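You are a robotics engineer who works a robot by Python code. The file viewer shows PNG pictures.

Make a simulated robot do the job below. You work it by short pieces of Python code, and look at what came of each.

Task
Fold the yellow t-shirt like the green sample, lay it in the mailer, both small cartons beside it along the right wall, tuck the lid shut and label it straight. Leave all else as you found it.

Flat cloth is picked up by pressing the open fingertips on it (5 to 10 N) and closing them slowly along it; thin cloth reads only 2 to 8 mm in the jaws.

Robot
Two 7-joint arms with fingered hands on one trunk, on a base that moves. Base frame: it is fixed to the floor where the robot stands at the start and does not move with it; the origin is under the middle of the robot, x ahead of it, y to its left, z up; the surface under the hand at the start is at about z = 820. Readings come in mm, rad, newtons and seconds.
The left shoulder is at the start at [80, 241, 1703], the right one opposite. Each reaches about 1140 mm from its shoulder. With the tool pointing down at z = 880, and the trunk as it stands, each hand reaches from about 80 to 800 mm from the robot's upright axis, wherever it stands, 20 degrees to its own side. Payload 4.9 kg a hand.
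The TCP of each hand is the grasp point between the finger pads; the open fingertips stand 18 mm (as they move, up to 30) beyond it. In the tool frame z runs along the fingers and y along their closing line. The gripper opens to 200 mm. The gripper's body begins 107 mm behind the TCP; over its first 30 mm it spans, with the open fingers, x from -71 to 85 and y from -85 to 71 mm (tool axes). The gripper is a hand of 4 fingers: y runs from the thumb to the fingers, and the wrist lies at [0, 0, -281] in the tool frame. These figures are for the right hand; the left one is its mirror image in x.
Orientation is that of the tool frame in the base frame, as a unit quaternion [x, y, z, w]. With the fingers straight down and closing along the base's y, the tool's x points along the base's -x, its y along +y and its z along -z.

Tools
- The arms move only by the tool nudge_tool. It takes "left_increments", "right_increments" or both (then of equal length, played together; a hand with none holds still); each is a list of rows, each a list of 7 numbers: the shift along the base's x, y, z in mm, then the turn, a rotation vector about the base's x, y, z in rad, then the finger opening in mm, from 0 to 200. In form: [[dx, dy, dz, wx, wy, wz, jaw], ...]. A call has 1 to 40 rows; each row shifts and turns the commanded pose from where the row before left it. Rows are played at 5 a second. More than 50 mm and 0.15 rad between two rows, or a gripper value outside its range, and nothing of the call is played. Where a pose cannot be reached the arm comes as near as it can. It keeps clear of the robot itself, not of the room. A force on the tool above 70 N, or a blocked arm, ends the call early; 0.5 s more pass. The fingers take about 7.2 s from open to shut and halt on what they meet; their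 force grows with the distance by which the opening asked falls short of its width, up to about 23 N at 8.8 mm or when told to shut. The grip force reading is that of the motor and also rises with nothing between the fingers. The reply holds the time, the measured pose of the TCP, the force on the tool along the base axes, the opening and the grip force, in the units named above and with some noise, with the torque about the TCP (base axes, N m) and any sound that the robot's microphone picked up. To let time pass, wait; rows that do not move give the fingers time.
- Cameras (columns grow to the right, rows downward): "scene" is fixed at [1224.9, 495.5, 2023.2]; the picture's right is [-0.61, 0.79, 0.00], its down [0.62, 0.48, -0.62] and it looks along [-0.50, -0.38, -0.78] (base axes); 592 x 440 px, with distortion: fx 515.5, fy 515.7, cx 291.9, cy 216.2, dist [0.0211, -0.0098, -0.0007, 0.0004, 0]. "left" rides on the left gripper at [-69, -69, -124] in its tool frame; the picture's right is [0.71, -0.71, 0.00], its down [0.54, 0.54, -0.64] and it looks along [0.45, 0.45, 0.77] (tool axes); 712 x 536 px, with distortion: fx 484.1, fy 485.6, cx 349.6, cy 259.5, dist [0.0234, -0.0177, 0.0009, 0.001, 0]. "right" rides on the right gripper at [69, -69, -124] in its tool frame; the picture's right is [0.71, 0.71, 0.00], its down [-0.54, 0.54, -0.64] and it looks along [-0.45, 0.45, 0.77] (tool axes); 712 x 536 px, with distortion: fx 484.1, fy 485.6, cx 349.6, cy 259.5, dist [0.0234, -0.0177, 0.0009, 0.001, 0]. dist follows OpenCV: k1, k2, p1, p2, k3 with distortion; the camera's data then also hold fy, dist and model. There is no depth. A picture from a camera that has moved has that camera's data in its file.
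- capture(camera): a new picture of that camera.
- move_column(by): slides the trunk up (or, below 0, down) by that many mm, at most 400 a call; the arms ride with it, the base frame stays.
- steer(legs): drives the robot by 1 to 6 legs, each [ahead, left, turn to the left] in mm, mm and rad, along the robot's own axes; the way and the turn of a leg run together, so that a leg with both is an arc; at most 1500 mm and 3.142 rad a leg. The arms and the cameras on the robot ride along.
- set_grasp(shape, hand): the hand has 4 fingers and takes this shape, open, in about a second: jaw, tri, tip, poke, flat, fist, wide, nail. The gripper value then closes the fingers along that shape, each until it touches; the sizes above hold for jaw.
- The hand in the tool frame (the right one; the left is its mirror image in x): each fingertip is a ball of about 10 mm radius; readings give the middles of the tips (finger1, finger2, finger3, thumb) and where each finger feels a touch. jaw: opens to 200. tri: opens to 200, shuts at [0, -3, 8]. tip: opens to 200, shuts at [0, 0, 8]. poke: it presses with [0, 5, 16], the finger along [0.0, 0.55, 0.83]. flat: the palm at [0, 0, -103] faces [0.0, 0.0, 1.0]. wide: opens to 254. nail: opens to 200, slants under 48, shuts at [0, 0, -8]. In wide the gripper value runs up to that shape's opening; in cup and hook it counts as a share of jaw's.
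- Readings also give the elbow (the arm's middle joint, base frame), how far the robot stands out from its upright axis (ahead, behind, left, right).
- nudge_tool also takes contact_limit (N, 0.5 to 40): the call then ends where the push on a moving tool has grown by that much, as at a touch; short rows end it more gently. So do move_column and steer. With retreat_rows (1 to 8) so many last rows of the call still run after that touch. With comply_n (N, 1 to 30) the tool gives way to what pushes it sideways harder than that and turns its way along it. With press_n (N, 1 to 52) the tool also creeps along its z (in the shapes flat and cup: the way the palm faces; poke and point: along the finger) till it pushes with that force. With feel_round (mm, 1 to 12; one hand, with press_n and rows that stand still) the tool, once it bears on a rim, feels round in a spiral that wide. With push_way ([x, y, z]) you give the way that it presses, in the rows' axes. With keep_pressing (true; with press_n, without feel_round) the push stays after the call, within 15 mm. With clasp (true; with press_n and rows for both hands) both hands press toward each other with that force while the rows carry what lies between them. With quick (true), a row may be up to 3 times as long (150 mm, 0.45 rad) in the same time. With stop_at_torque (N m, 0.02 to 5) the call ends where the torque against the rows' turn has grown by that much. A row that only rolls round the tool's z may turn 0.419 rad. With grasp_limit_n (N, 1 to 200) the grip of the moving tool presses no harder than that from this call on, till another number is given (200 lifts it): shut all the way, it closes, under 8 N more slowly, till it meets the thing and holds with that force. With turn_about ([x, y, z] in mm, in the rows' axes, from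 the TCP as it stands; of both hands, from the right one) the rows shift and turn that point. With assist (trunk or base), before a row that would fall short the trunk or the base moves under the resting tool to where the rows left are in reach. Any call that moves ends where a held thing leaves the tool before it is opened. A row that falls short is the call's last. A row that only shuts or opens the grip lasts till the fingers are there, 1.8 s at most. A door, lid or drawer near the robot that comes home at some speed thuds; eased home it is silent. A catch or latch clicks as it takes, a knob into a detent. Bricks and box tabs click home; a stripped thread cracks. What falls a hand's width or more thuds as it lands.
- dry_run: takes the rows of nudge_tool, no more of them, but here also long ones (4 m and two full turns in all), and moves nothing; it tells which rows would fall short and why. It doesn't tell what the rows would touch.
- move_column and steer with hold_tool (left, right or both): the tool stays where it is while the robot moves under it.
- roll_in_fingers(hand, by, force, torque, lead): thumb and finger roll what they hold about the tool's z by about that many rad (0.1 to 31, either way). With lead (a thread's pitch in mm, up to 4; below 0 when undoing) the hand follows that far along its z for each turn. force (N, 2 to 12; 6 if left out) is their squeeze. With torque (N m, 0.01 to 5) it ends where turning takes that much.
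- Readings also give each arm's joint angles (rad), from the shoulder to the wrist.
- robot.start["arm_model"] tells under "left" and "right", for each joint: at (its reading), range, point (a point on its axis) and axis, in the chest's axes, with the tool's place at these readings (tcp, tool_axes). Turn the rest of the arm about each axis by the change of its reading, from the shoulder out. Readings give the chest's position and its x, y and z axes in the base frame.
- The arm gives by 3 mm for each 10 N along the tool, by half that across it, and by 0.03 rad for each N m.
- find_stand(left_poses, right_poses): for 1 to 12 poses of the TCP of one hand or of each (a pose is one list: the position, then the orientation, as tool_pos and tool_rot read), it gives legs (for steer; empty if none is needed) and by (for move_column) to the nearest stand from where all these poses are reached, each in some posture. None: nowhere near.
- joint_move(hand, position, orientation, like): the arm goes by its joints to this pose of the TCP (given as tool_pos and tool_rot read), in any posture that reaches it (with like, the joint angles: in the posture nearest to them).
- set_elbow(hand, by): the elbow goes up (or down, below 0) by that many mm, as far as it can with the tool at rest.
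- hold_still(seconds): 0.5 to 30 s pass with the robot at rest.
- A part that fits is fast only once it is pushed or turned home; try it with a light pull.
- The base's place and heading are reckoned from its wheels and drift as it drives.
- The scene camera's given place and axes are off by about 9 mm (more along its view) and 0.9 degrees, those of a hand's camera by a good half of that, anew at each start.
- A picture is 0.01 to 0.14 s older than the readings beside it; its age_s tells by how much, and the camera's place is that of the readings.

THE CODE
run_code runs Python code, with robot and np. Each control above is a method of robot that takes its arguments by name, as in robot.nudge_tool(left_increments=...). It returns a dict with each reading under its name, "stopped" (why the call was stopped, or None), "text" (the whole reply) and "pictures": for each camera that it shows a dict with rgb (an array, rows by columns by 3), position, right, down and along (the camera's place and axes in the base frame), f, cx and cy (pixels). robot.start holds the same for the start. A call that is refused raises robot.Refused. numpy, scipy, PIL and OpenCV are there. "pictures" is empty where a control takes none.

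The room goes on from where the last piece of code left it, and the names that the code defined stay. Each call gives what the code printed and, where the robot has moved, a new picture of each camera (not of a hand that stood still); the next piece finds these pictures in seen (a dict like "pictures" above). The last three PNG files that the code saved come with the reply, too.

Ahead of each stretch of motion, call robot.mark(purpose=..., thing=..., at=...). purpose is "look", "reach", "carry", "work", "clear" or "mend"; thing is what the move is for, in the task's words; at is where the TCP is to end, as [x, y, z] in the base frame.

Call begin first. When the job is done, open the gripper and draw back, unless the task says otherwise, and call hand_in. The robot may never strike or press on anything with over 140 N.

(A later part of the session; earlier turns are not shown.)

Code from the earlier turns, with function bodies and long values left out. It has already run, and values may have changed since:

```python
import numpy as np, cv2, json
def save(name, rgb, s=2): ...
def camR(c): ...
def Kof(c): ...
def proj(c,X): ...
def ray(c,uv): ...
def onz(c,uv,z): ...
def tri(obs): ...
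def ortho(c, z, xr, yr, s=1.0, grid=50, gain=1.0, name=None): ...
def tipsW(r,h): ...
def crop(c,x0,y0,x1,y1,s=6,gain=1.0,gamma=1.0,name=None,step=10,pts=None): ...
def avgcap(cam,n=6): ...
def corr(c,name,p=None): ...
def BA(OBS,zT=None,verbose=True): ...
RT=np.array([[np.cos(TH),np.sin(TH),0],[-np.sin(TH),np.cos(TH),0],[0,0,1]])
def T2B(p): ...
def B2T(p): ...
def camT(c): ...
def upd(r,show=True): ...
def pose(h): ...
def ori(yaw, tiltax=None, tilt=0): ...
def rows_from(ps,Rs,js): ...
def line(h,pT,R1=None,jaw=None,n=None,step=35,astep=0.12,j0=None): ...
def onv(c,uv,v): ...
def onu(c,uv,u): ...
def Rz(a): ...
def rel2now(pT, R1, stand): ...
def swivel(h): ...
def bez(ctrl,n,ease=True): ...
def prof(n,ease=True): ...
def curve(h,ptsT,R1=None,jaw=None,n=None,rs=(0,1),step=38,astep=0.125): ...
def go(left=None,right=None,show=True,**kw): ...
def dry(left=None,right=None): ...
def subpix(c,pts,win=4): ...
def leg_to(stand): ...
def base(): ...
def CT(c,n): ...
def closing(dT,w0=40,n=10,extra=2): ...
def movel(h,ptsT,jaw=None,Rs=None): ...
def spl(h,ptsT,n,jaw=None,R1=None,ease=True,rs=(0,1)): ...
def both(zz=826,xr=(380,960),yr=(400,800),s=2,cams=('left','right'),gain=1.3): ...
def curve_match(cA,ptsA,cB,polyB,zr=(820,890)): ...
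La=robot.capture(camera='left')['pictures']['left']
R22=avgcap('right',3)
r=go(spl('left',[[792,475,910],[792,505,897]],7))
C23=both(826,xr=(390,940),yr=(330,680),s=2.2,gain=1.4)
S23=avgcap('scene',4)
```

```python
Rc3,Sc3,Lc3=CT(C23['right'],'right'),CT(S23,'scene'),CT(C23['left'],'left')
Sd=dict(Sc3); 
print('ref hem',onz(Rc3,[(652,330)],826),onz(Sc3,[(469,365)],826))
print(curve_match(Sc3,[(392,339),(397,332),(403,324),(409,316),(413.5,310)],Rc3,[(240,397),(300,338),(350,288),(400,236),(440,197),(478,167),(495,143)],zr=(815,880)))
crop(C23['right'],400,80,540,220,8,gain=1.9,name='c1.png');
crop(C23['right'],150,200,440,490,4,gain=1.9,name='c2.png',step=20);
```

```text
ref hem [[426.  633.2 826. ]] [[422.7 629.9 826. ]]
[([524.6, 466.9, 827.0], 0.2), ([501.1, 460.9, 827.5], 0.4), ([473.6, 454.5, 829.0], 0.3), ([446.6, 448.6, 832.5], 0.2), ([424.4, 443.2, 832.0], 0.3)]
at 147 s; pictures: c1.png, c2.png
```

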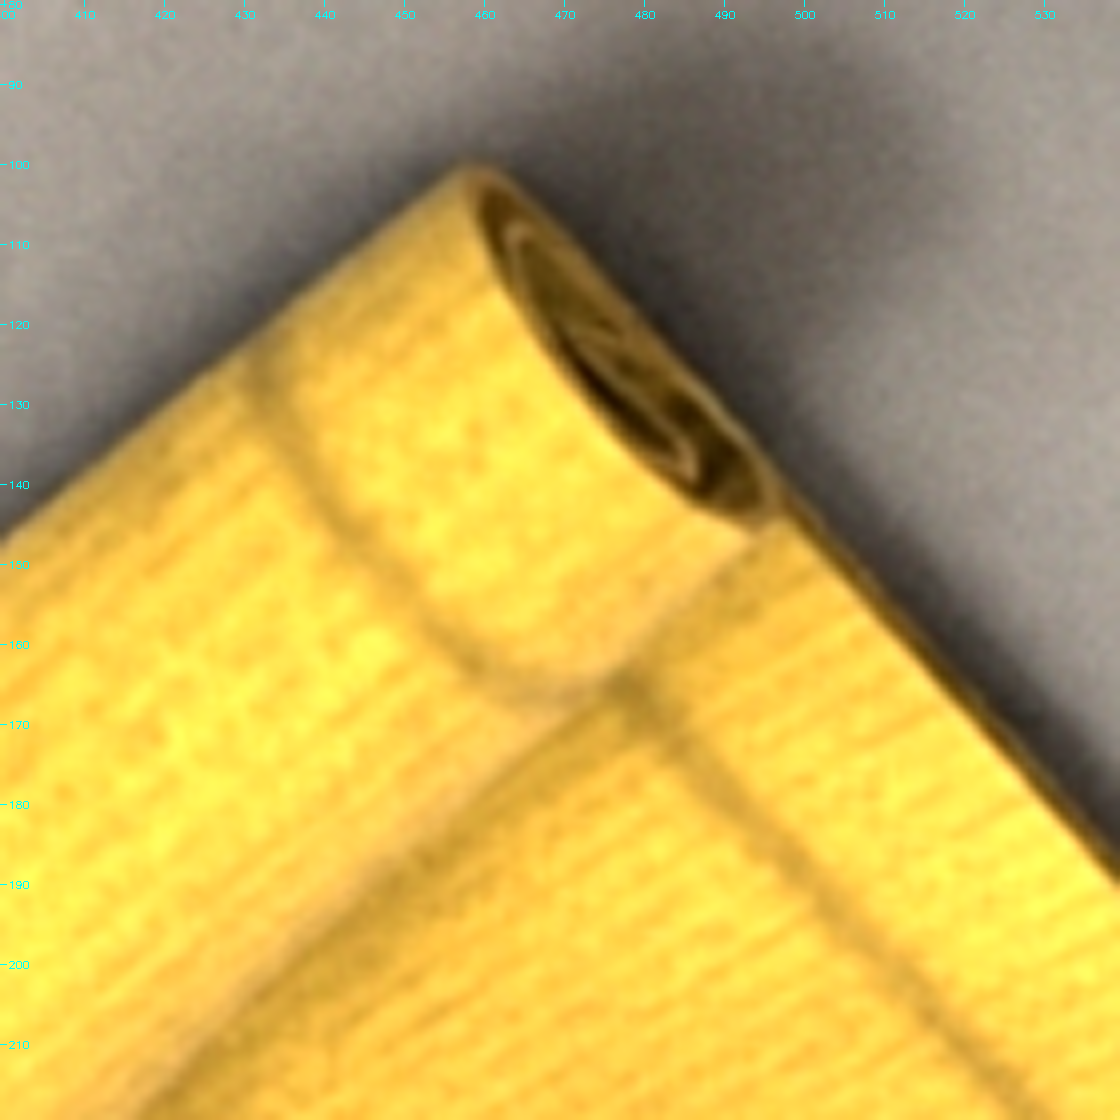

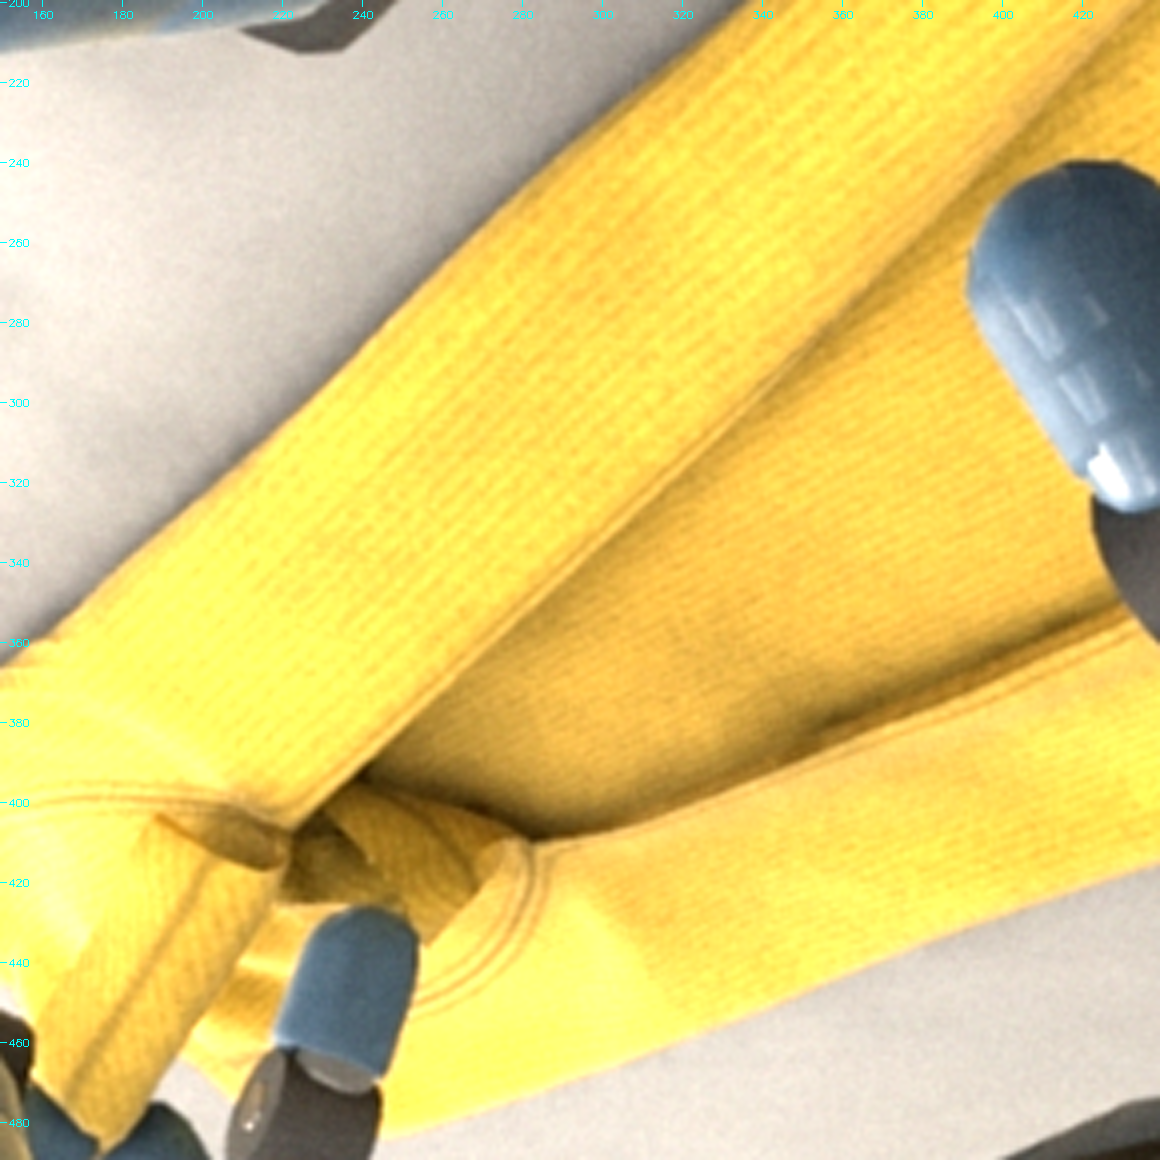

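```python
r=go(spl('left',[[793,528,886],[795,545,870],[796,551,863]],8))
C24=both(828,xr=(390,940),yr=(380,680),s=2.2,gain=1.4)
```

```text
t 148.8 stopped None
["left joints allow a turn about the tool's z of: [5.585, -0.873]"]
left T [796.  550.9 863.7] F [-2.7  1.2  0. ] w 15.6 gf 23.4 elb [ 450.3  790.3 1161. ]
right T [449.3 385.7 924.6] F [-2.7  0.2 -0.7] w 45.5 gf 0.0 elb [ 327.6  -16.8 1164. ]
at 149 s; pictures: scene, left, o1.png
```

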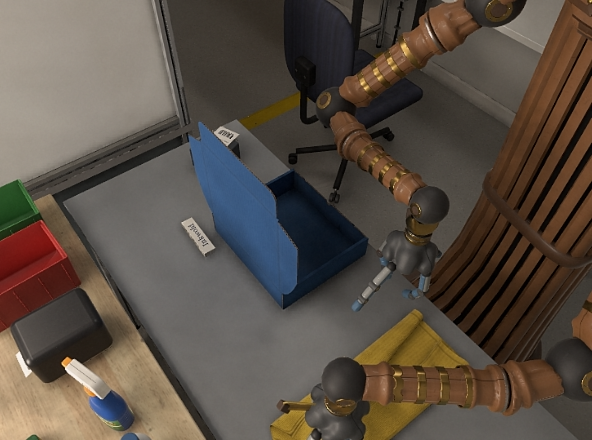

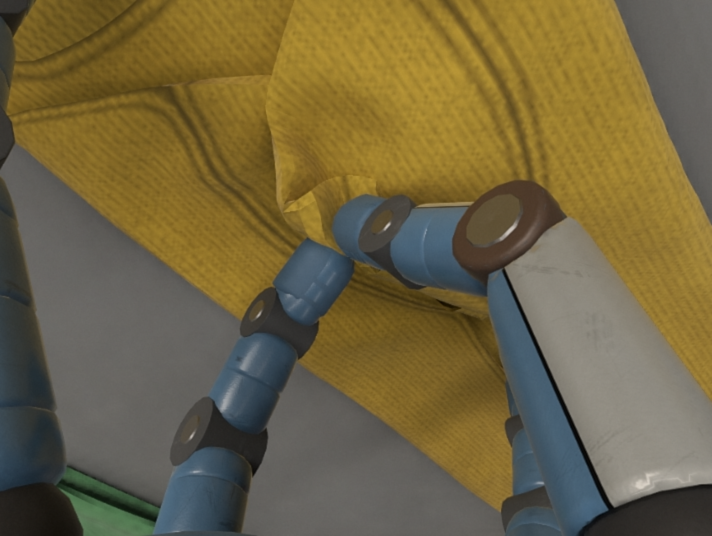

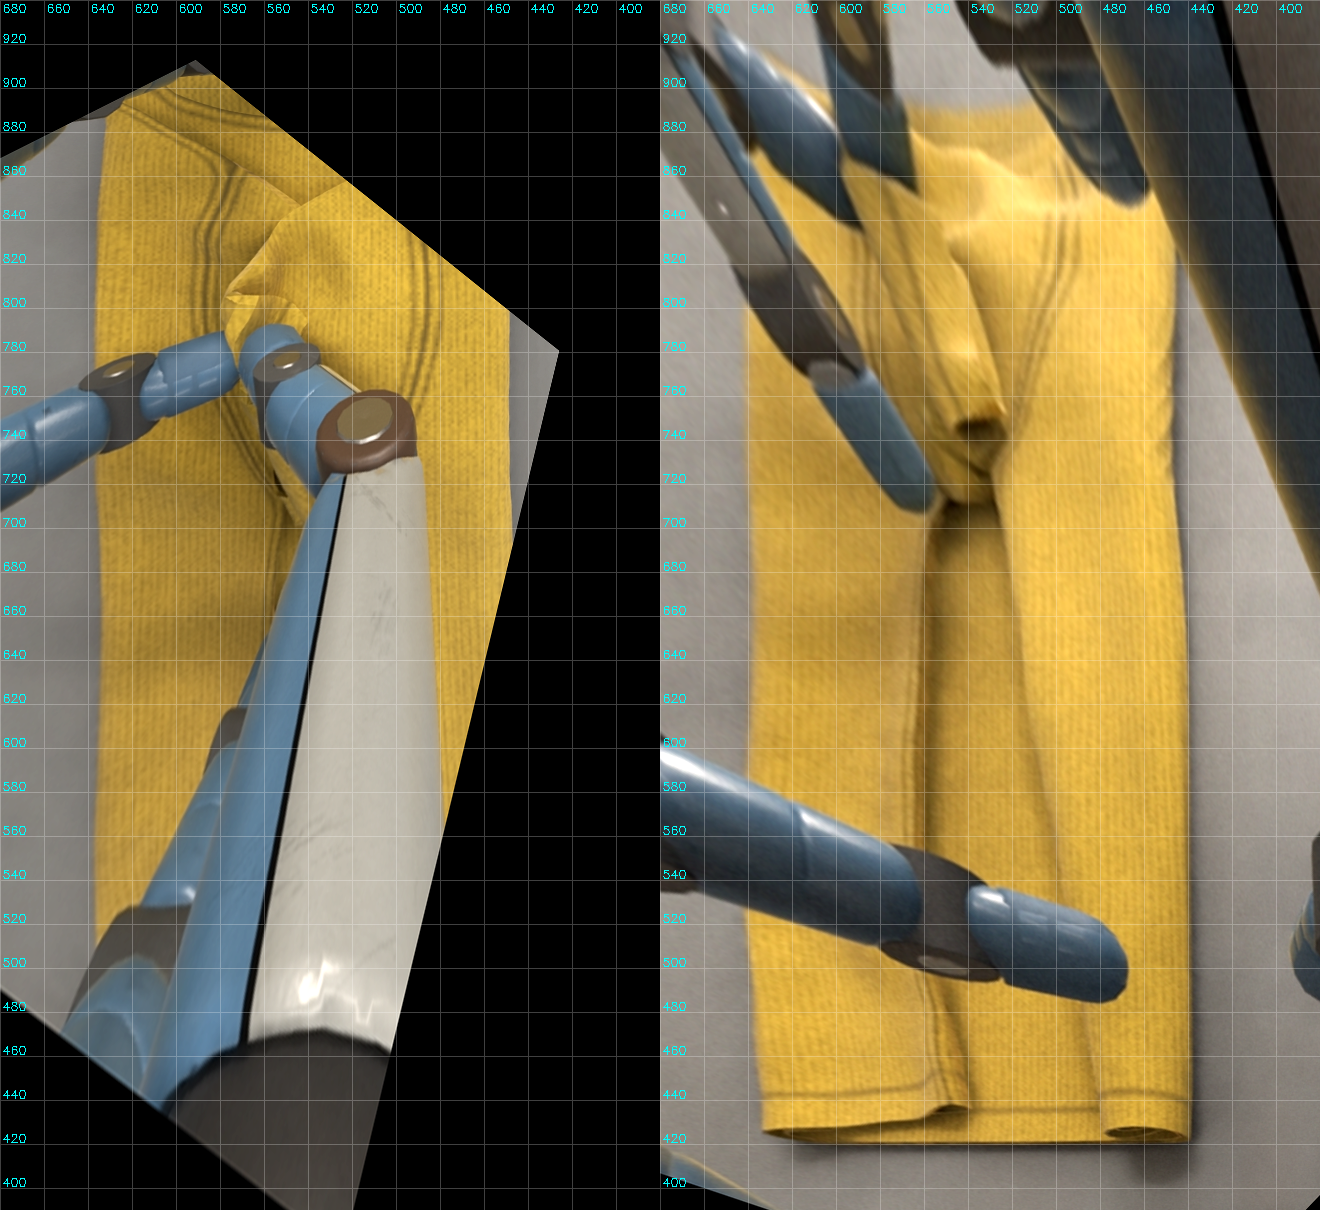

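```python
robot.mark(purpose='clear',thing='yellow t-shirt, right sleeve',at=T2B([800,600,900]).tolist())
pts=[[796,551+3*i,863-0.8*i] for i in range(1,9)]
r=go(movel('left',pts,jaw=[22,28,34,40,46,52,58,64]))
La=avgcap('left',3); Ra=avgcap('right',3)
crop(La,180,40,560,380,3,gain=1.5,gamma=.9,name='c1.png',step=20);
crop(Ra,130,340,330,520,5,gain=1.8,name='c2.png',step=20);
```

```text
t 151.6 stopped None
["left joints allow a turn about the tool's z of: [5.585, -0.873]"]
left T [795.6 574.2 856.7] F [-1.4  0.8  1.7] w 64.2 gf 0.1 elb [ 443.3  802.  1159. ]
right T [449.2 385.9 924.6] F [-2.7  0.2 -0.7] w 45.5 gf 0.0 elb [ 327.6  -16.8 1164. ]
at 152 s; pictures: scene, left, c1.png, c2.png
```

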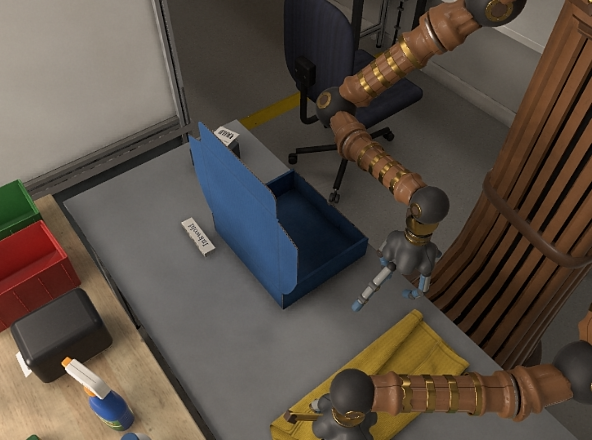

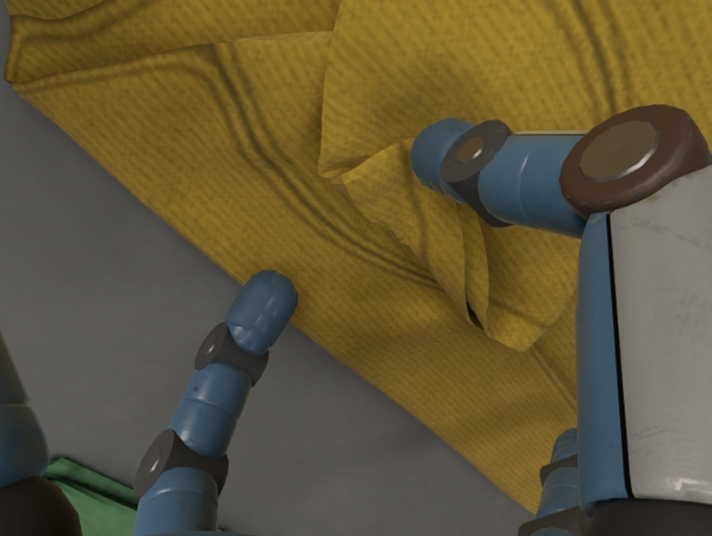

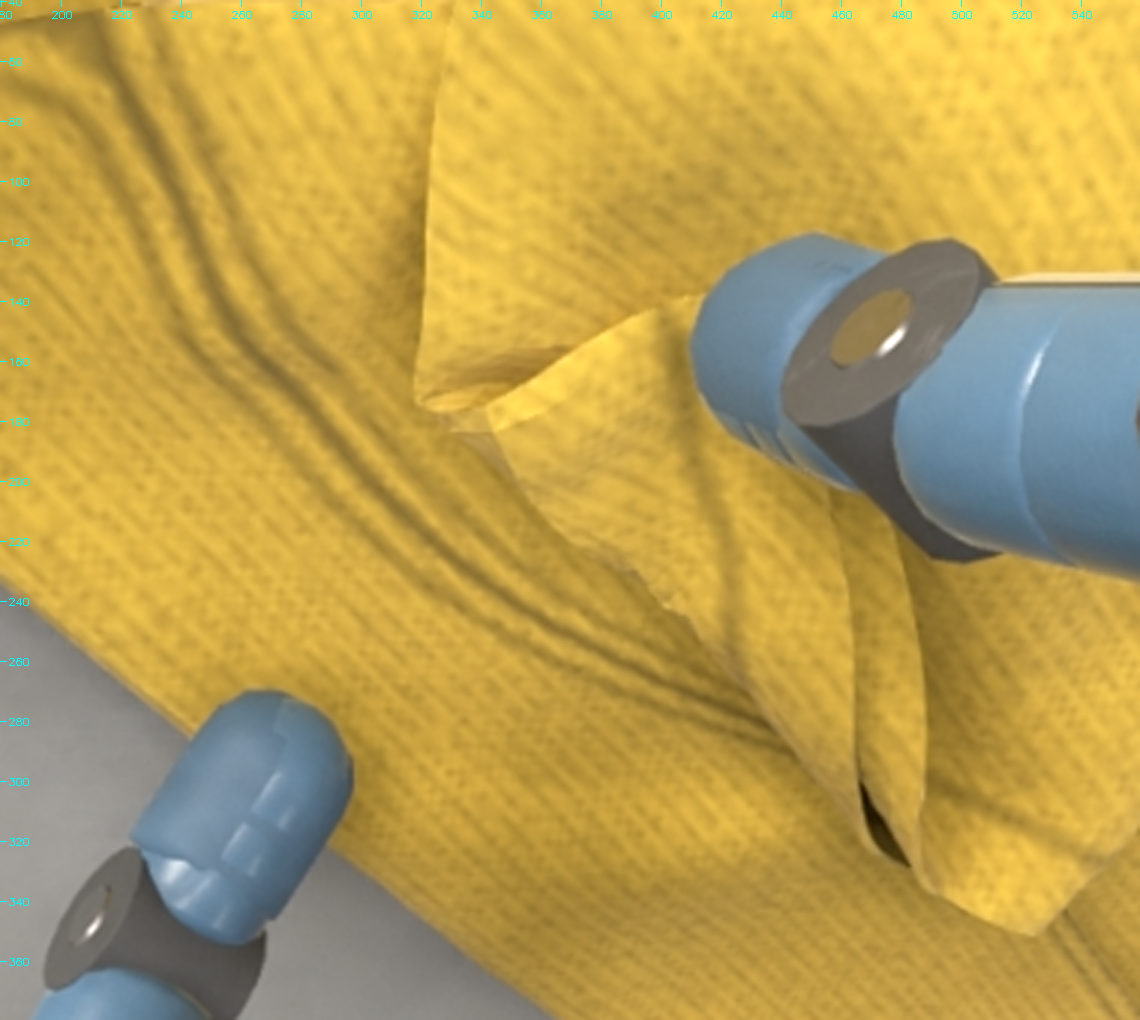

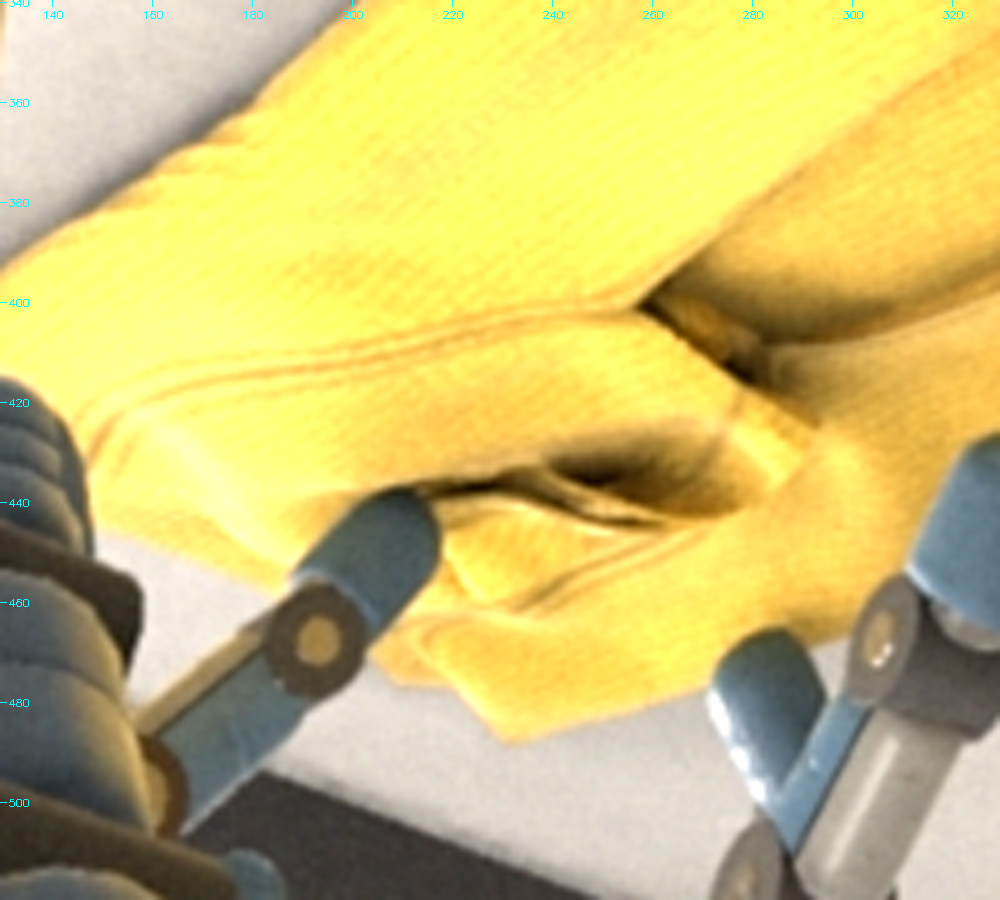

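```python
robot.mark(purpose='work',thing='yellow t-shirt, smooth the right sleeve',at=T2B([796,660,856]).tolist())
r=go(movel('left',[[795,573,864],[794,568,873],[793,558,876],[792,548,872]],jaw=64))
Lb=avgcap('left',3); Rb=avgcap('right',3)
crop(Lb,180,40,560,380,3,gain=1.5,gamma=.9,name='c1.png',step=20);
crop(Rb,130,340,330,520,5,gain=1.5,name='c2.png',step=20);
```

```text
t 152.8 stopped None
["left joints allow a turn about the tool's z of: [5.585, -0.873]"]
left T [792.4 547.6 872.2] F [-1.6  0.4  0.7] w 64.2 gf 0.0 elb [ 449.4  790.1 1160. ]
right T [449.3 385.5 924.6] F [-2.8  0.3 -0.7] w 45.5 gf 0.0 elb [ 327.6  -16.8 1164. ]
at 153 s; pictures: scene, left, c1.png, c2.png
```

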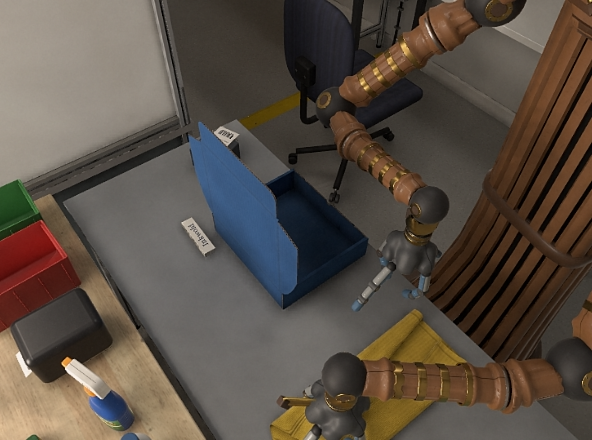

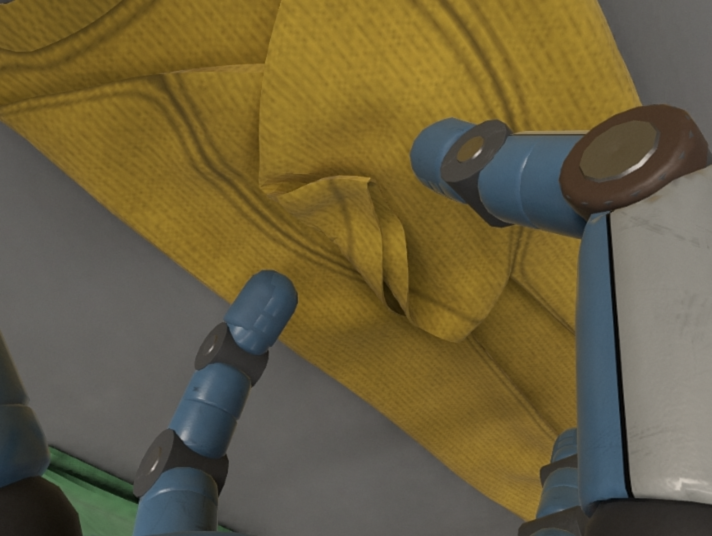

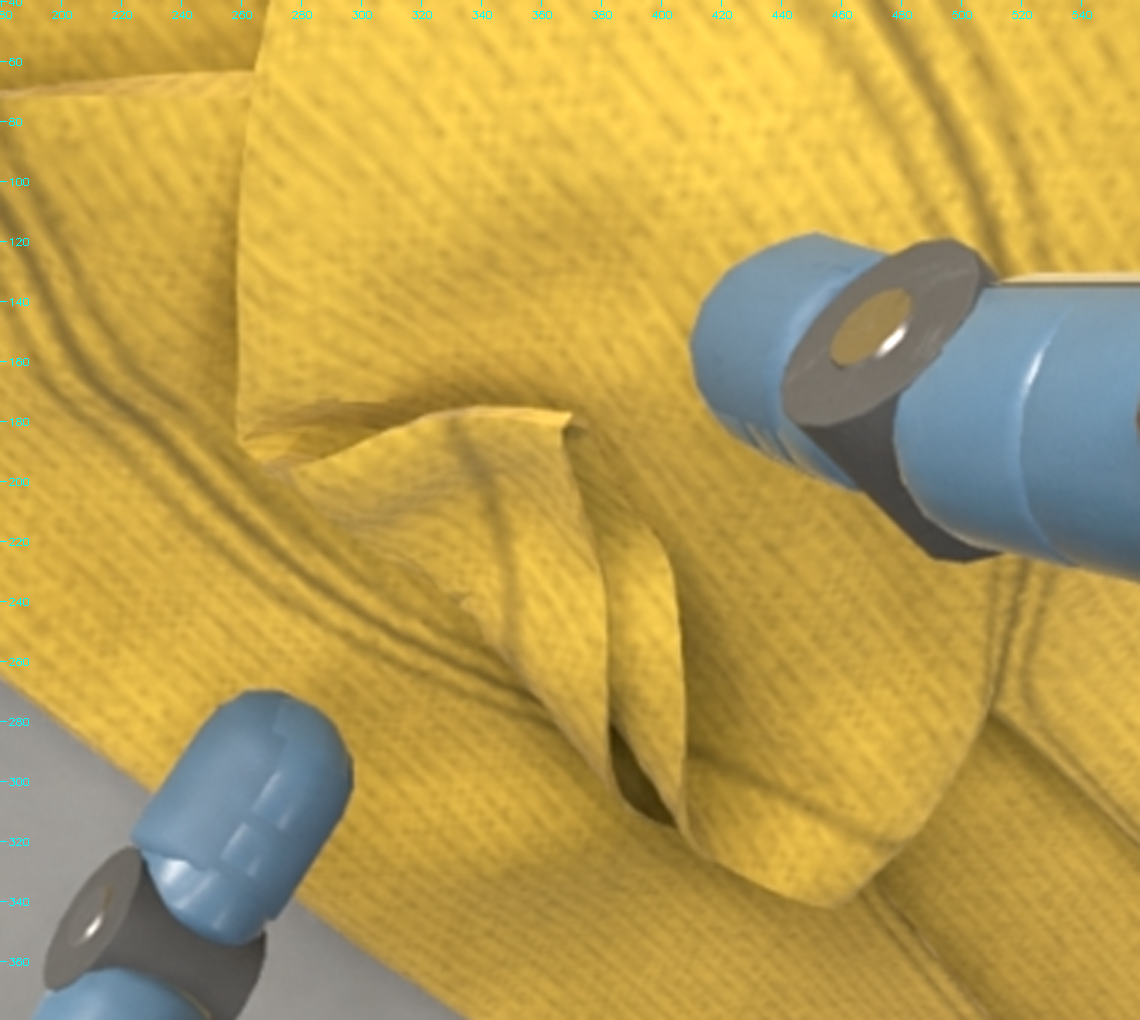

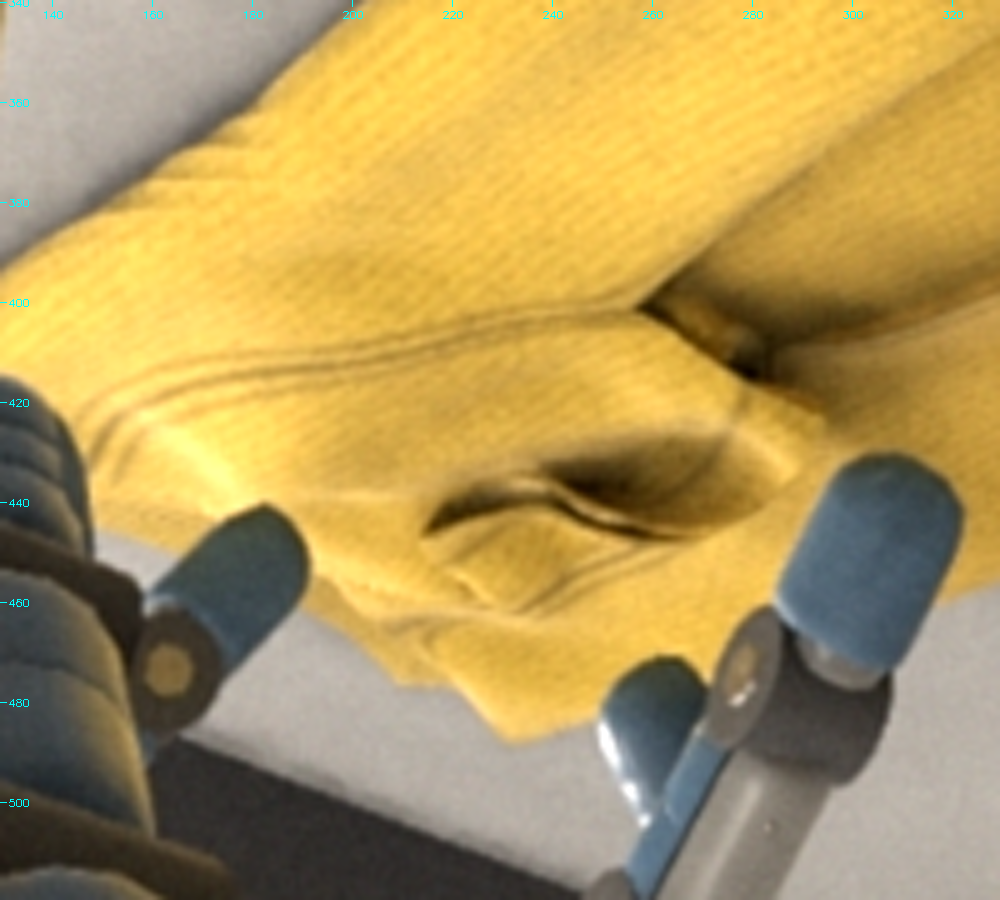

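```python
robot.mark(purpose='reach',thing='yellow t-shirt, hem',at=T2B([473,530,841]).tolist())
n=26
rl=curve('left',[[780,548,960],[560,535,960],[473,530,905]],ori(-90),60,n=n,rs=(0.1,0.95))
rr=curve('right',[[440,370,1050],[450,0,1080],[500,-210,1060]],ori(0),46,n=n)
dry(rl,rr)
r=go(rl,rr)
C25=both(826,xr=(390,940),yr=(380,700),s=2.2,gain=1.4,cams=('left',))
S25=avgcap('scene',4); R25=avgcap('right',4)
```

```text
every row is in reach
left fingertips at the last pose, as now bent (base frame): [[551.0, 260.0, 918.0], [626.0, 391.0, 897.0], [622.0, 543.0, 917.0], [546.0, 412.0, 897.0]]
right fingertips at the last pose, as now bent (base frame): [[293.0, -289.0, 1073.0], [442.0, -293.0, 1052.0], [576.0, -359.0, 1073.0], [427.0, -356.0, 1052.0]]
t 159.1 stopped None
["left joints allow a turn about the tool's z of: [5.061, -2.269]", "right joints allow a turn about the tool's z of: [4.538, -1.571]"]
left T [473.  530.4 905.1] F [-2.6  1.5  0. ] w 60.3 gf 0.3 elb [ 363.4  933.6 1185. ]
right T [ 500.  -210.1 1060.1] F [-2.6 -0.7 -2.8] w 45.5 gf 0.1 elb [  85.5 -253.9 1380.9]
at 159 s; pictures: scene, right, left, o1.png
```

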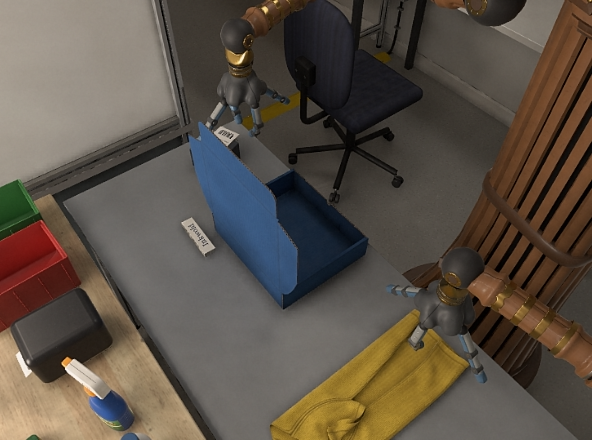

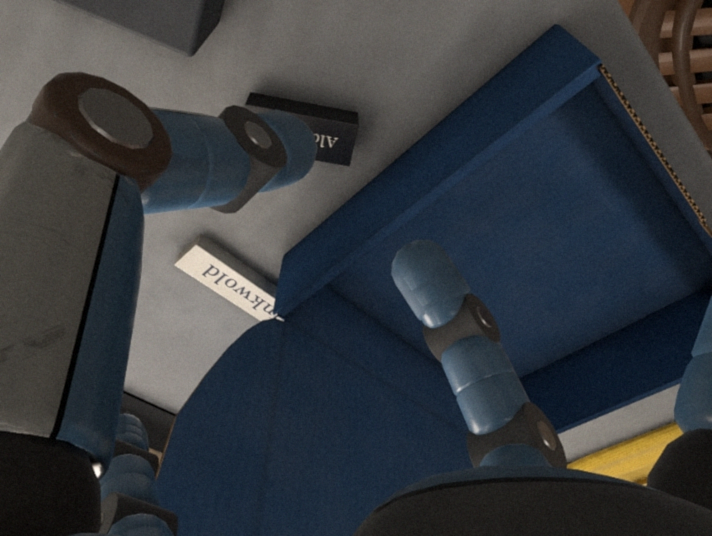

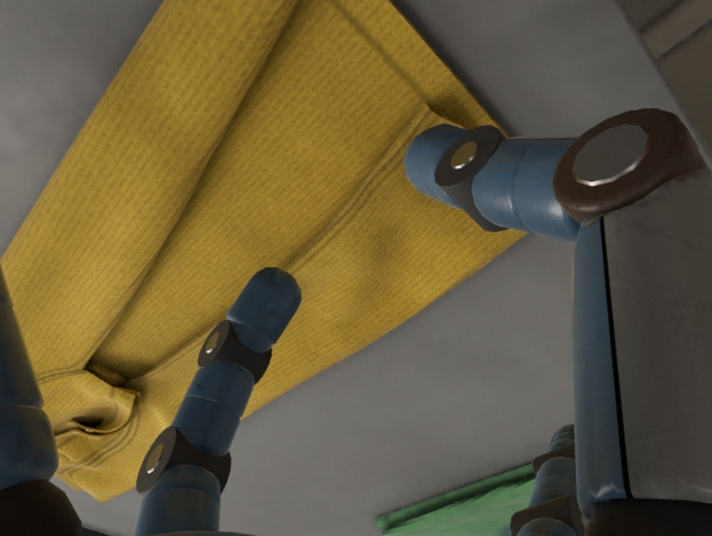

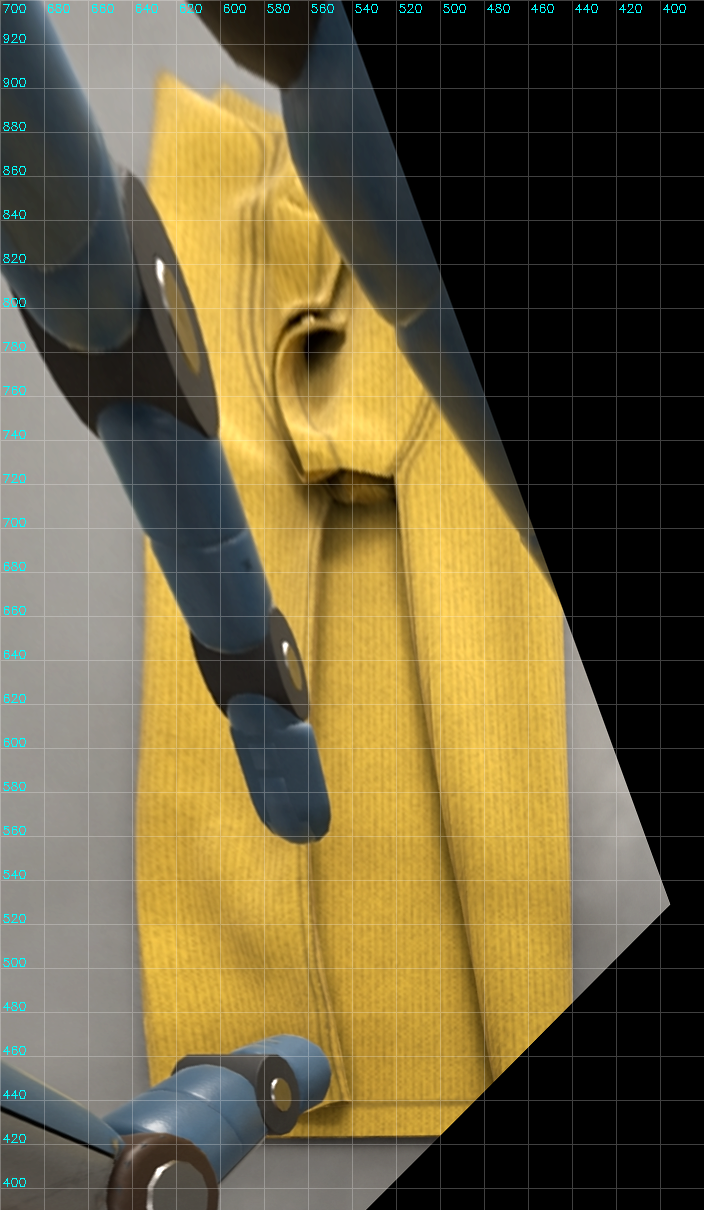

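```python
r=go(curve('left',[[476,530,875],[476,530,845]],ori(-90),60,n=5),show=False)
r=go([[0,0,0,0,0,0,60]]*6,press_n=8)
La=robot.capture(camera='left')['pictures']['left']
robot.mark(purpose='work',thing='yellow t-shirt, pinch the hem',at=T2B([502,530,838]).tolist())
r=go(closing([26,0,0],w0=60,n=14),press_n=8); print(r['left_fingertips'])
save('c1.png',np.clip(La['rgb']*1.2,0,255),1.0)
```

```text
t 161.9 stopped None
["left joints allow a turn about the tool's z of: [5.061, -2.269]"]
left T [475.7 530.  840.2] F [-0.6  1.5  7.8] w 60.6 gf 0.1 elb [ 351.9  925.7 1170. ]
right T [ 500.1 -210.1 1059.8] F [-2.5 -0.7 -2.8] w 45.5 gf 0.0 elb [  85.5 -253.9 1380. ]
t 164.4 stopped stopped in row 10 (left hand): the held thing left the tool; the commanded pose is now the measured one
["left joints allow a turn about the tool's z of: [5.061, -2.269]", 'stopped in row 10 (left hand): the held thing left the tool; the commanded pose is now the measured one']
left T [491.3 530.2 839.8] F [ 0.5  1.5 11.4] w 99.3 gf 0.0 elb [ 359.   922.2 1171. ]
right T [ 499.6 -210.2 1060.2] F [-1.8  0.7 -3.7] w 45.5 gf 0.1 elb [  85.5 -253.9 1381. ]
[[-145.5, 0.3, -13.5], [0.2, 13.7, 6.6], [145.2, 0.4, -13.1], [0.5, -69.2, 8.8]]
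at 164 s; pictures: scene, left, c1.png
```

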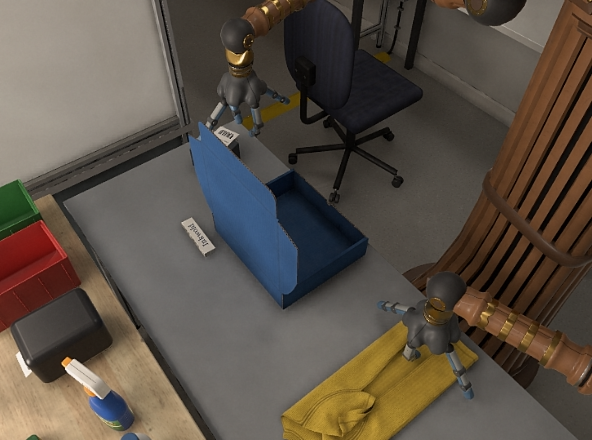

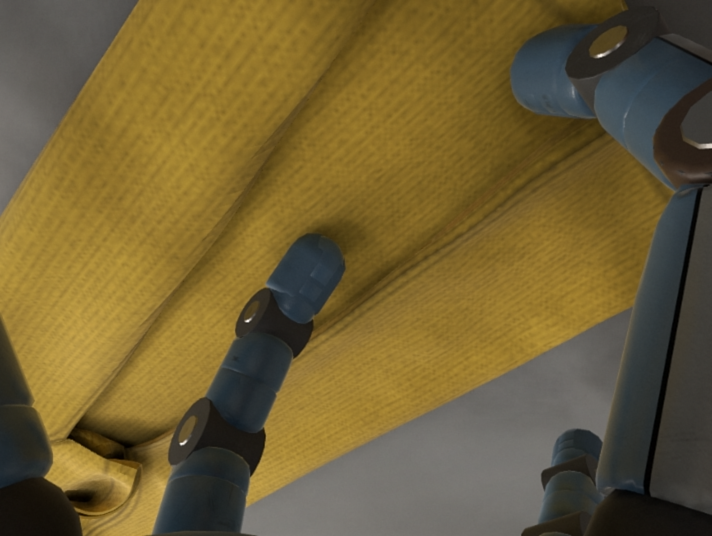

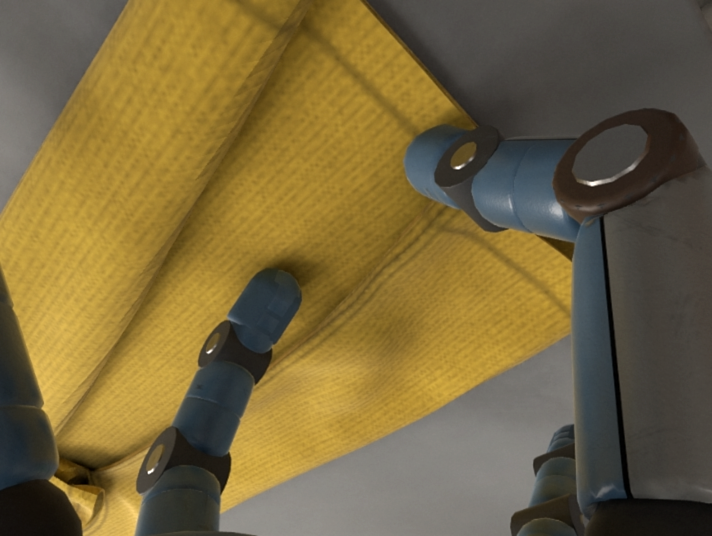

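```python
Lx=avgcap('left',2); print(onz(CT(Lx,'left'),[(650,178),(672,203)],824))
print('table edge',onz(CT(C25['left'],'left'),[(613,0),(650,55),(690,118)],821), onz(CT(C24['right'],'right'),[(586,0),(650,95),(710,188)],821))
robot.mark(purpose='work',thing='yellow t-shirt, draw the hem over the table edge',at=T2B([384,530,840]).tolist())
d=T2B([-1,0,0])
steps=[4,8,12,14,14,14,14,12,9,6]
r=go([[float(d[0]*s),float(d[1]*s),0,0,0,0,66] for s in steps],press_n=5); print(r['left_fingertips'])
C26=both(824,xr=(300,860),yr=(380,700),s=2.2,gain=1.4,cams=('left',))
S26=avgcap('scene',4)
ortho(CT(S26,'scene'),824,(300,860),(380,700),2.2,gain=1.3,grid=20,name='o2.png');
```

```text
[[410.2 584.9 824. ]
 [409.2 599.3 824. ]]
table edge [[364.  561.9 821. ]
 [362.8 591.7 821. ]
 [361.9 630.6 821. ]] [[361.6 417.2 821. ]
 [359.9 473.5 821. ]
 [358.8 543.3 821. ]]
t 169.4 stopped None
["left joints allow a turn about the tool's z of: [5.061, -1.92]"]
left T [383.9 531.  838.9] F [-2.7  1.5  9.8] w 72.5 gf 0.1 elb [ 320.2  941.5 1165. ]
right T [ 499.9 -210.1 1060. ] F [-0.6  0.2 -1.8] w 45.5 gf 0.2 elb [  86.5 -253.7 1380. ]
[[-146.2, -0.2, -13.6], [-0.1, 45.6, 6.9], [145.2, 0.4, -13.1], [0.2, -43.6, 8.5]]
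at 169 s; pictures: scene, left, o1.png, o2.png
```

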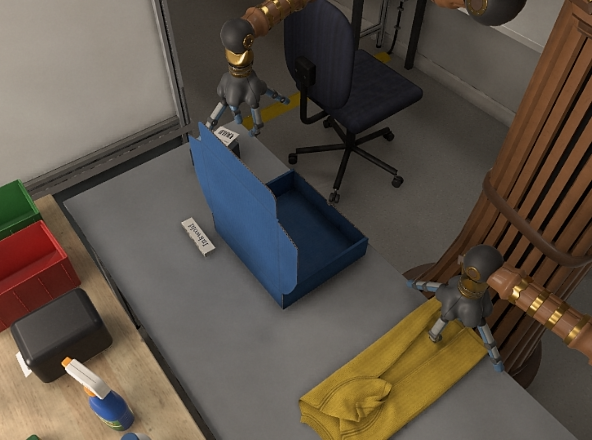

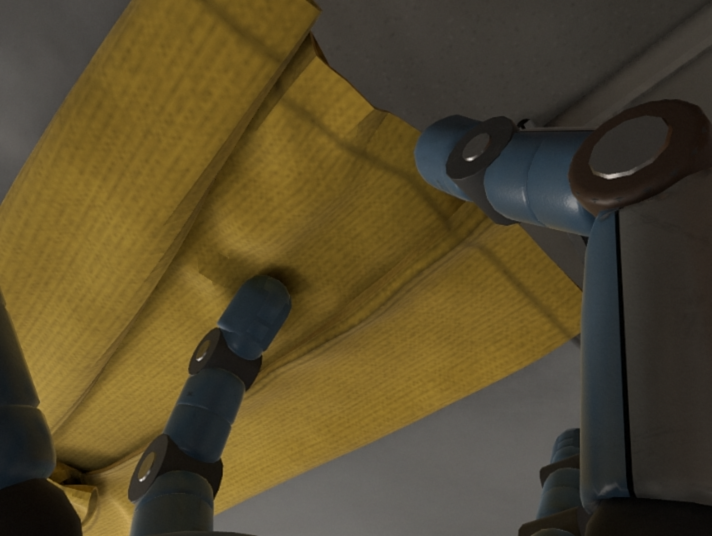

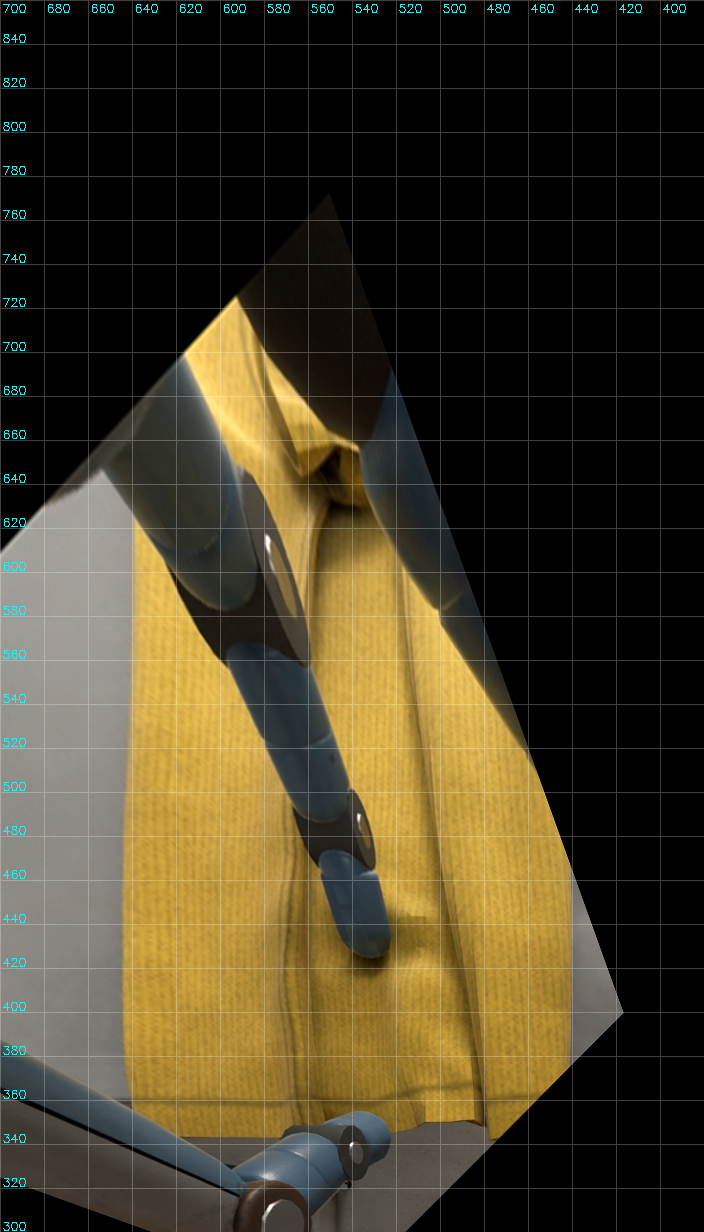

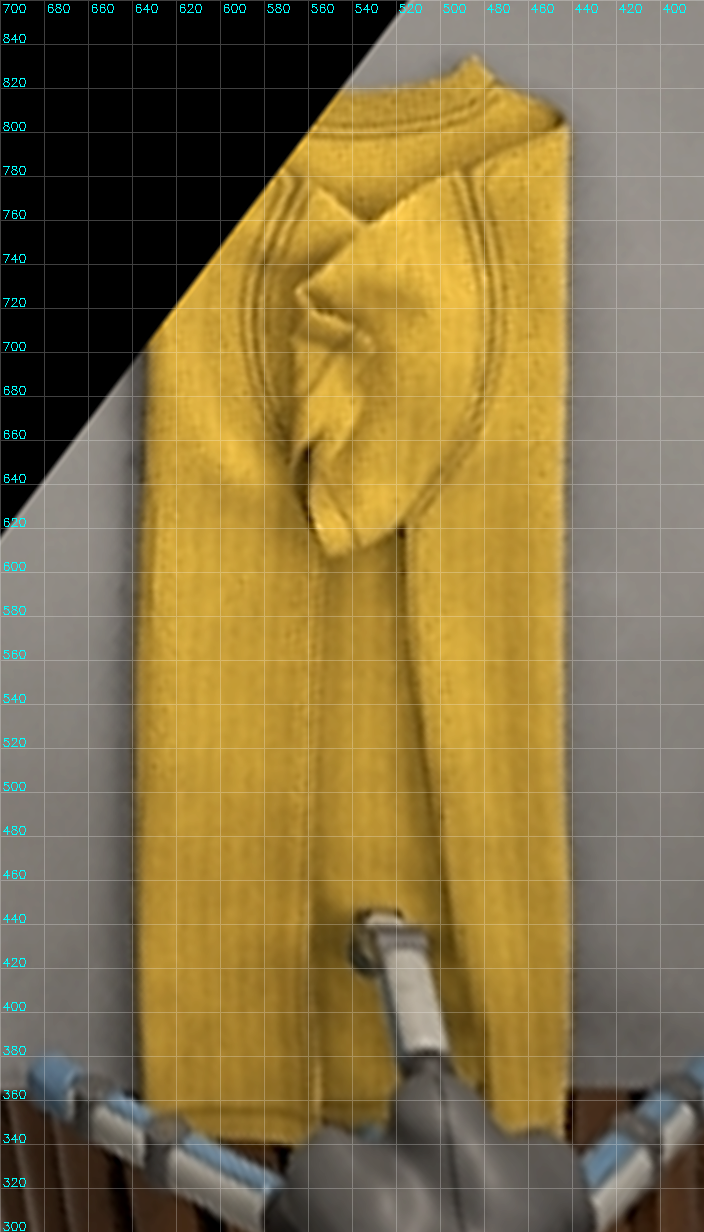

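```python
r=go([[float(d[0]*s),float(d[1]*s),0,0,0,0,70] for s in (5,7,6)],press_n=5,show=False)
Rt=ori(-90,(0,1,0),-35); print(B2T(Rt.apply([0,0,1])),B2T(Rt.apply([0,1,0])))
def tcp_for(M,R_): return np.array(M,float)-8*np.array(R_.apply([0,0,1])@RT)
T0=tcp_for([345,535,822],Rt); print(T0)
robot.mark(purpose='reach',thing='yellow t-shirt, hem',at=T2B(T0).tolist())
rows=spl('left',[[362,532,852],[342,534,858],[331,535,846],[334,535,833],T0],14,jaw=52,R1=Rt,rs=(0.15,0.75))
t=dry(rows)
if 'every row is in reach' in t:
    r=go(rows); print(B2T(tipsW(r,'left')))
```

```text
[ 0.6  0.  -0.8] [0.8 0.  0.6]
[340.41138851 535.         828.55321635]
left hand would fall short: row 6, 7, 8, 9, 10, 11 (row 6: joint 3 at its end (1 is at the shoulder); short by 7.0 mm and 0.07 rad; another posture of the arm reaches the last pose; with assist the robot looks for a place from which the rows are in reach)
left fingertips at the last pose, as now bent (base frame): [[416.0, 298.0, 837.0], [500.0, 428.0, 845.0], [486.0, 582.0, 837.0], [427.0, 446.0, 793.0]]
at 171 s; pictures: scene, left
```

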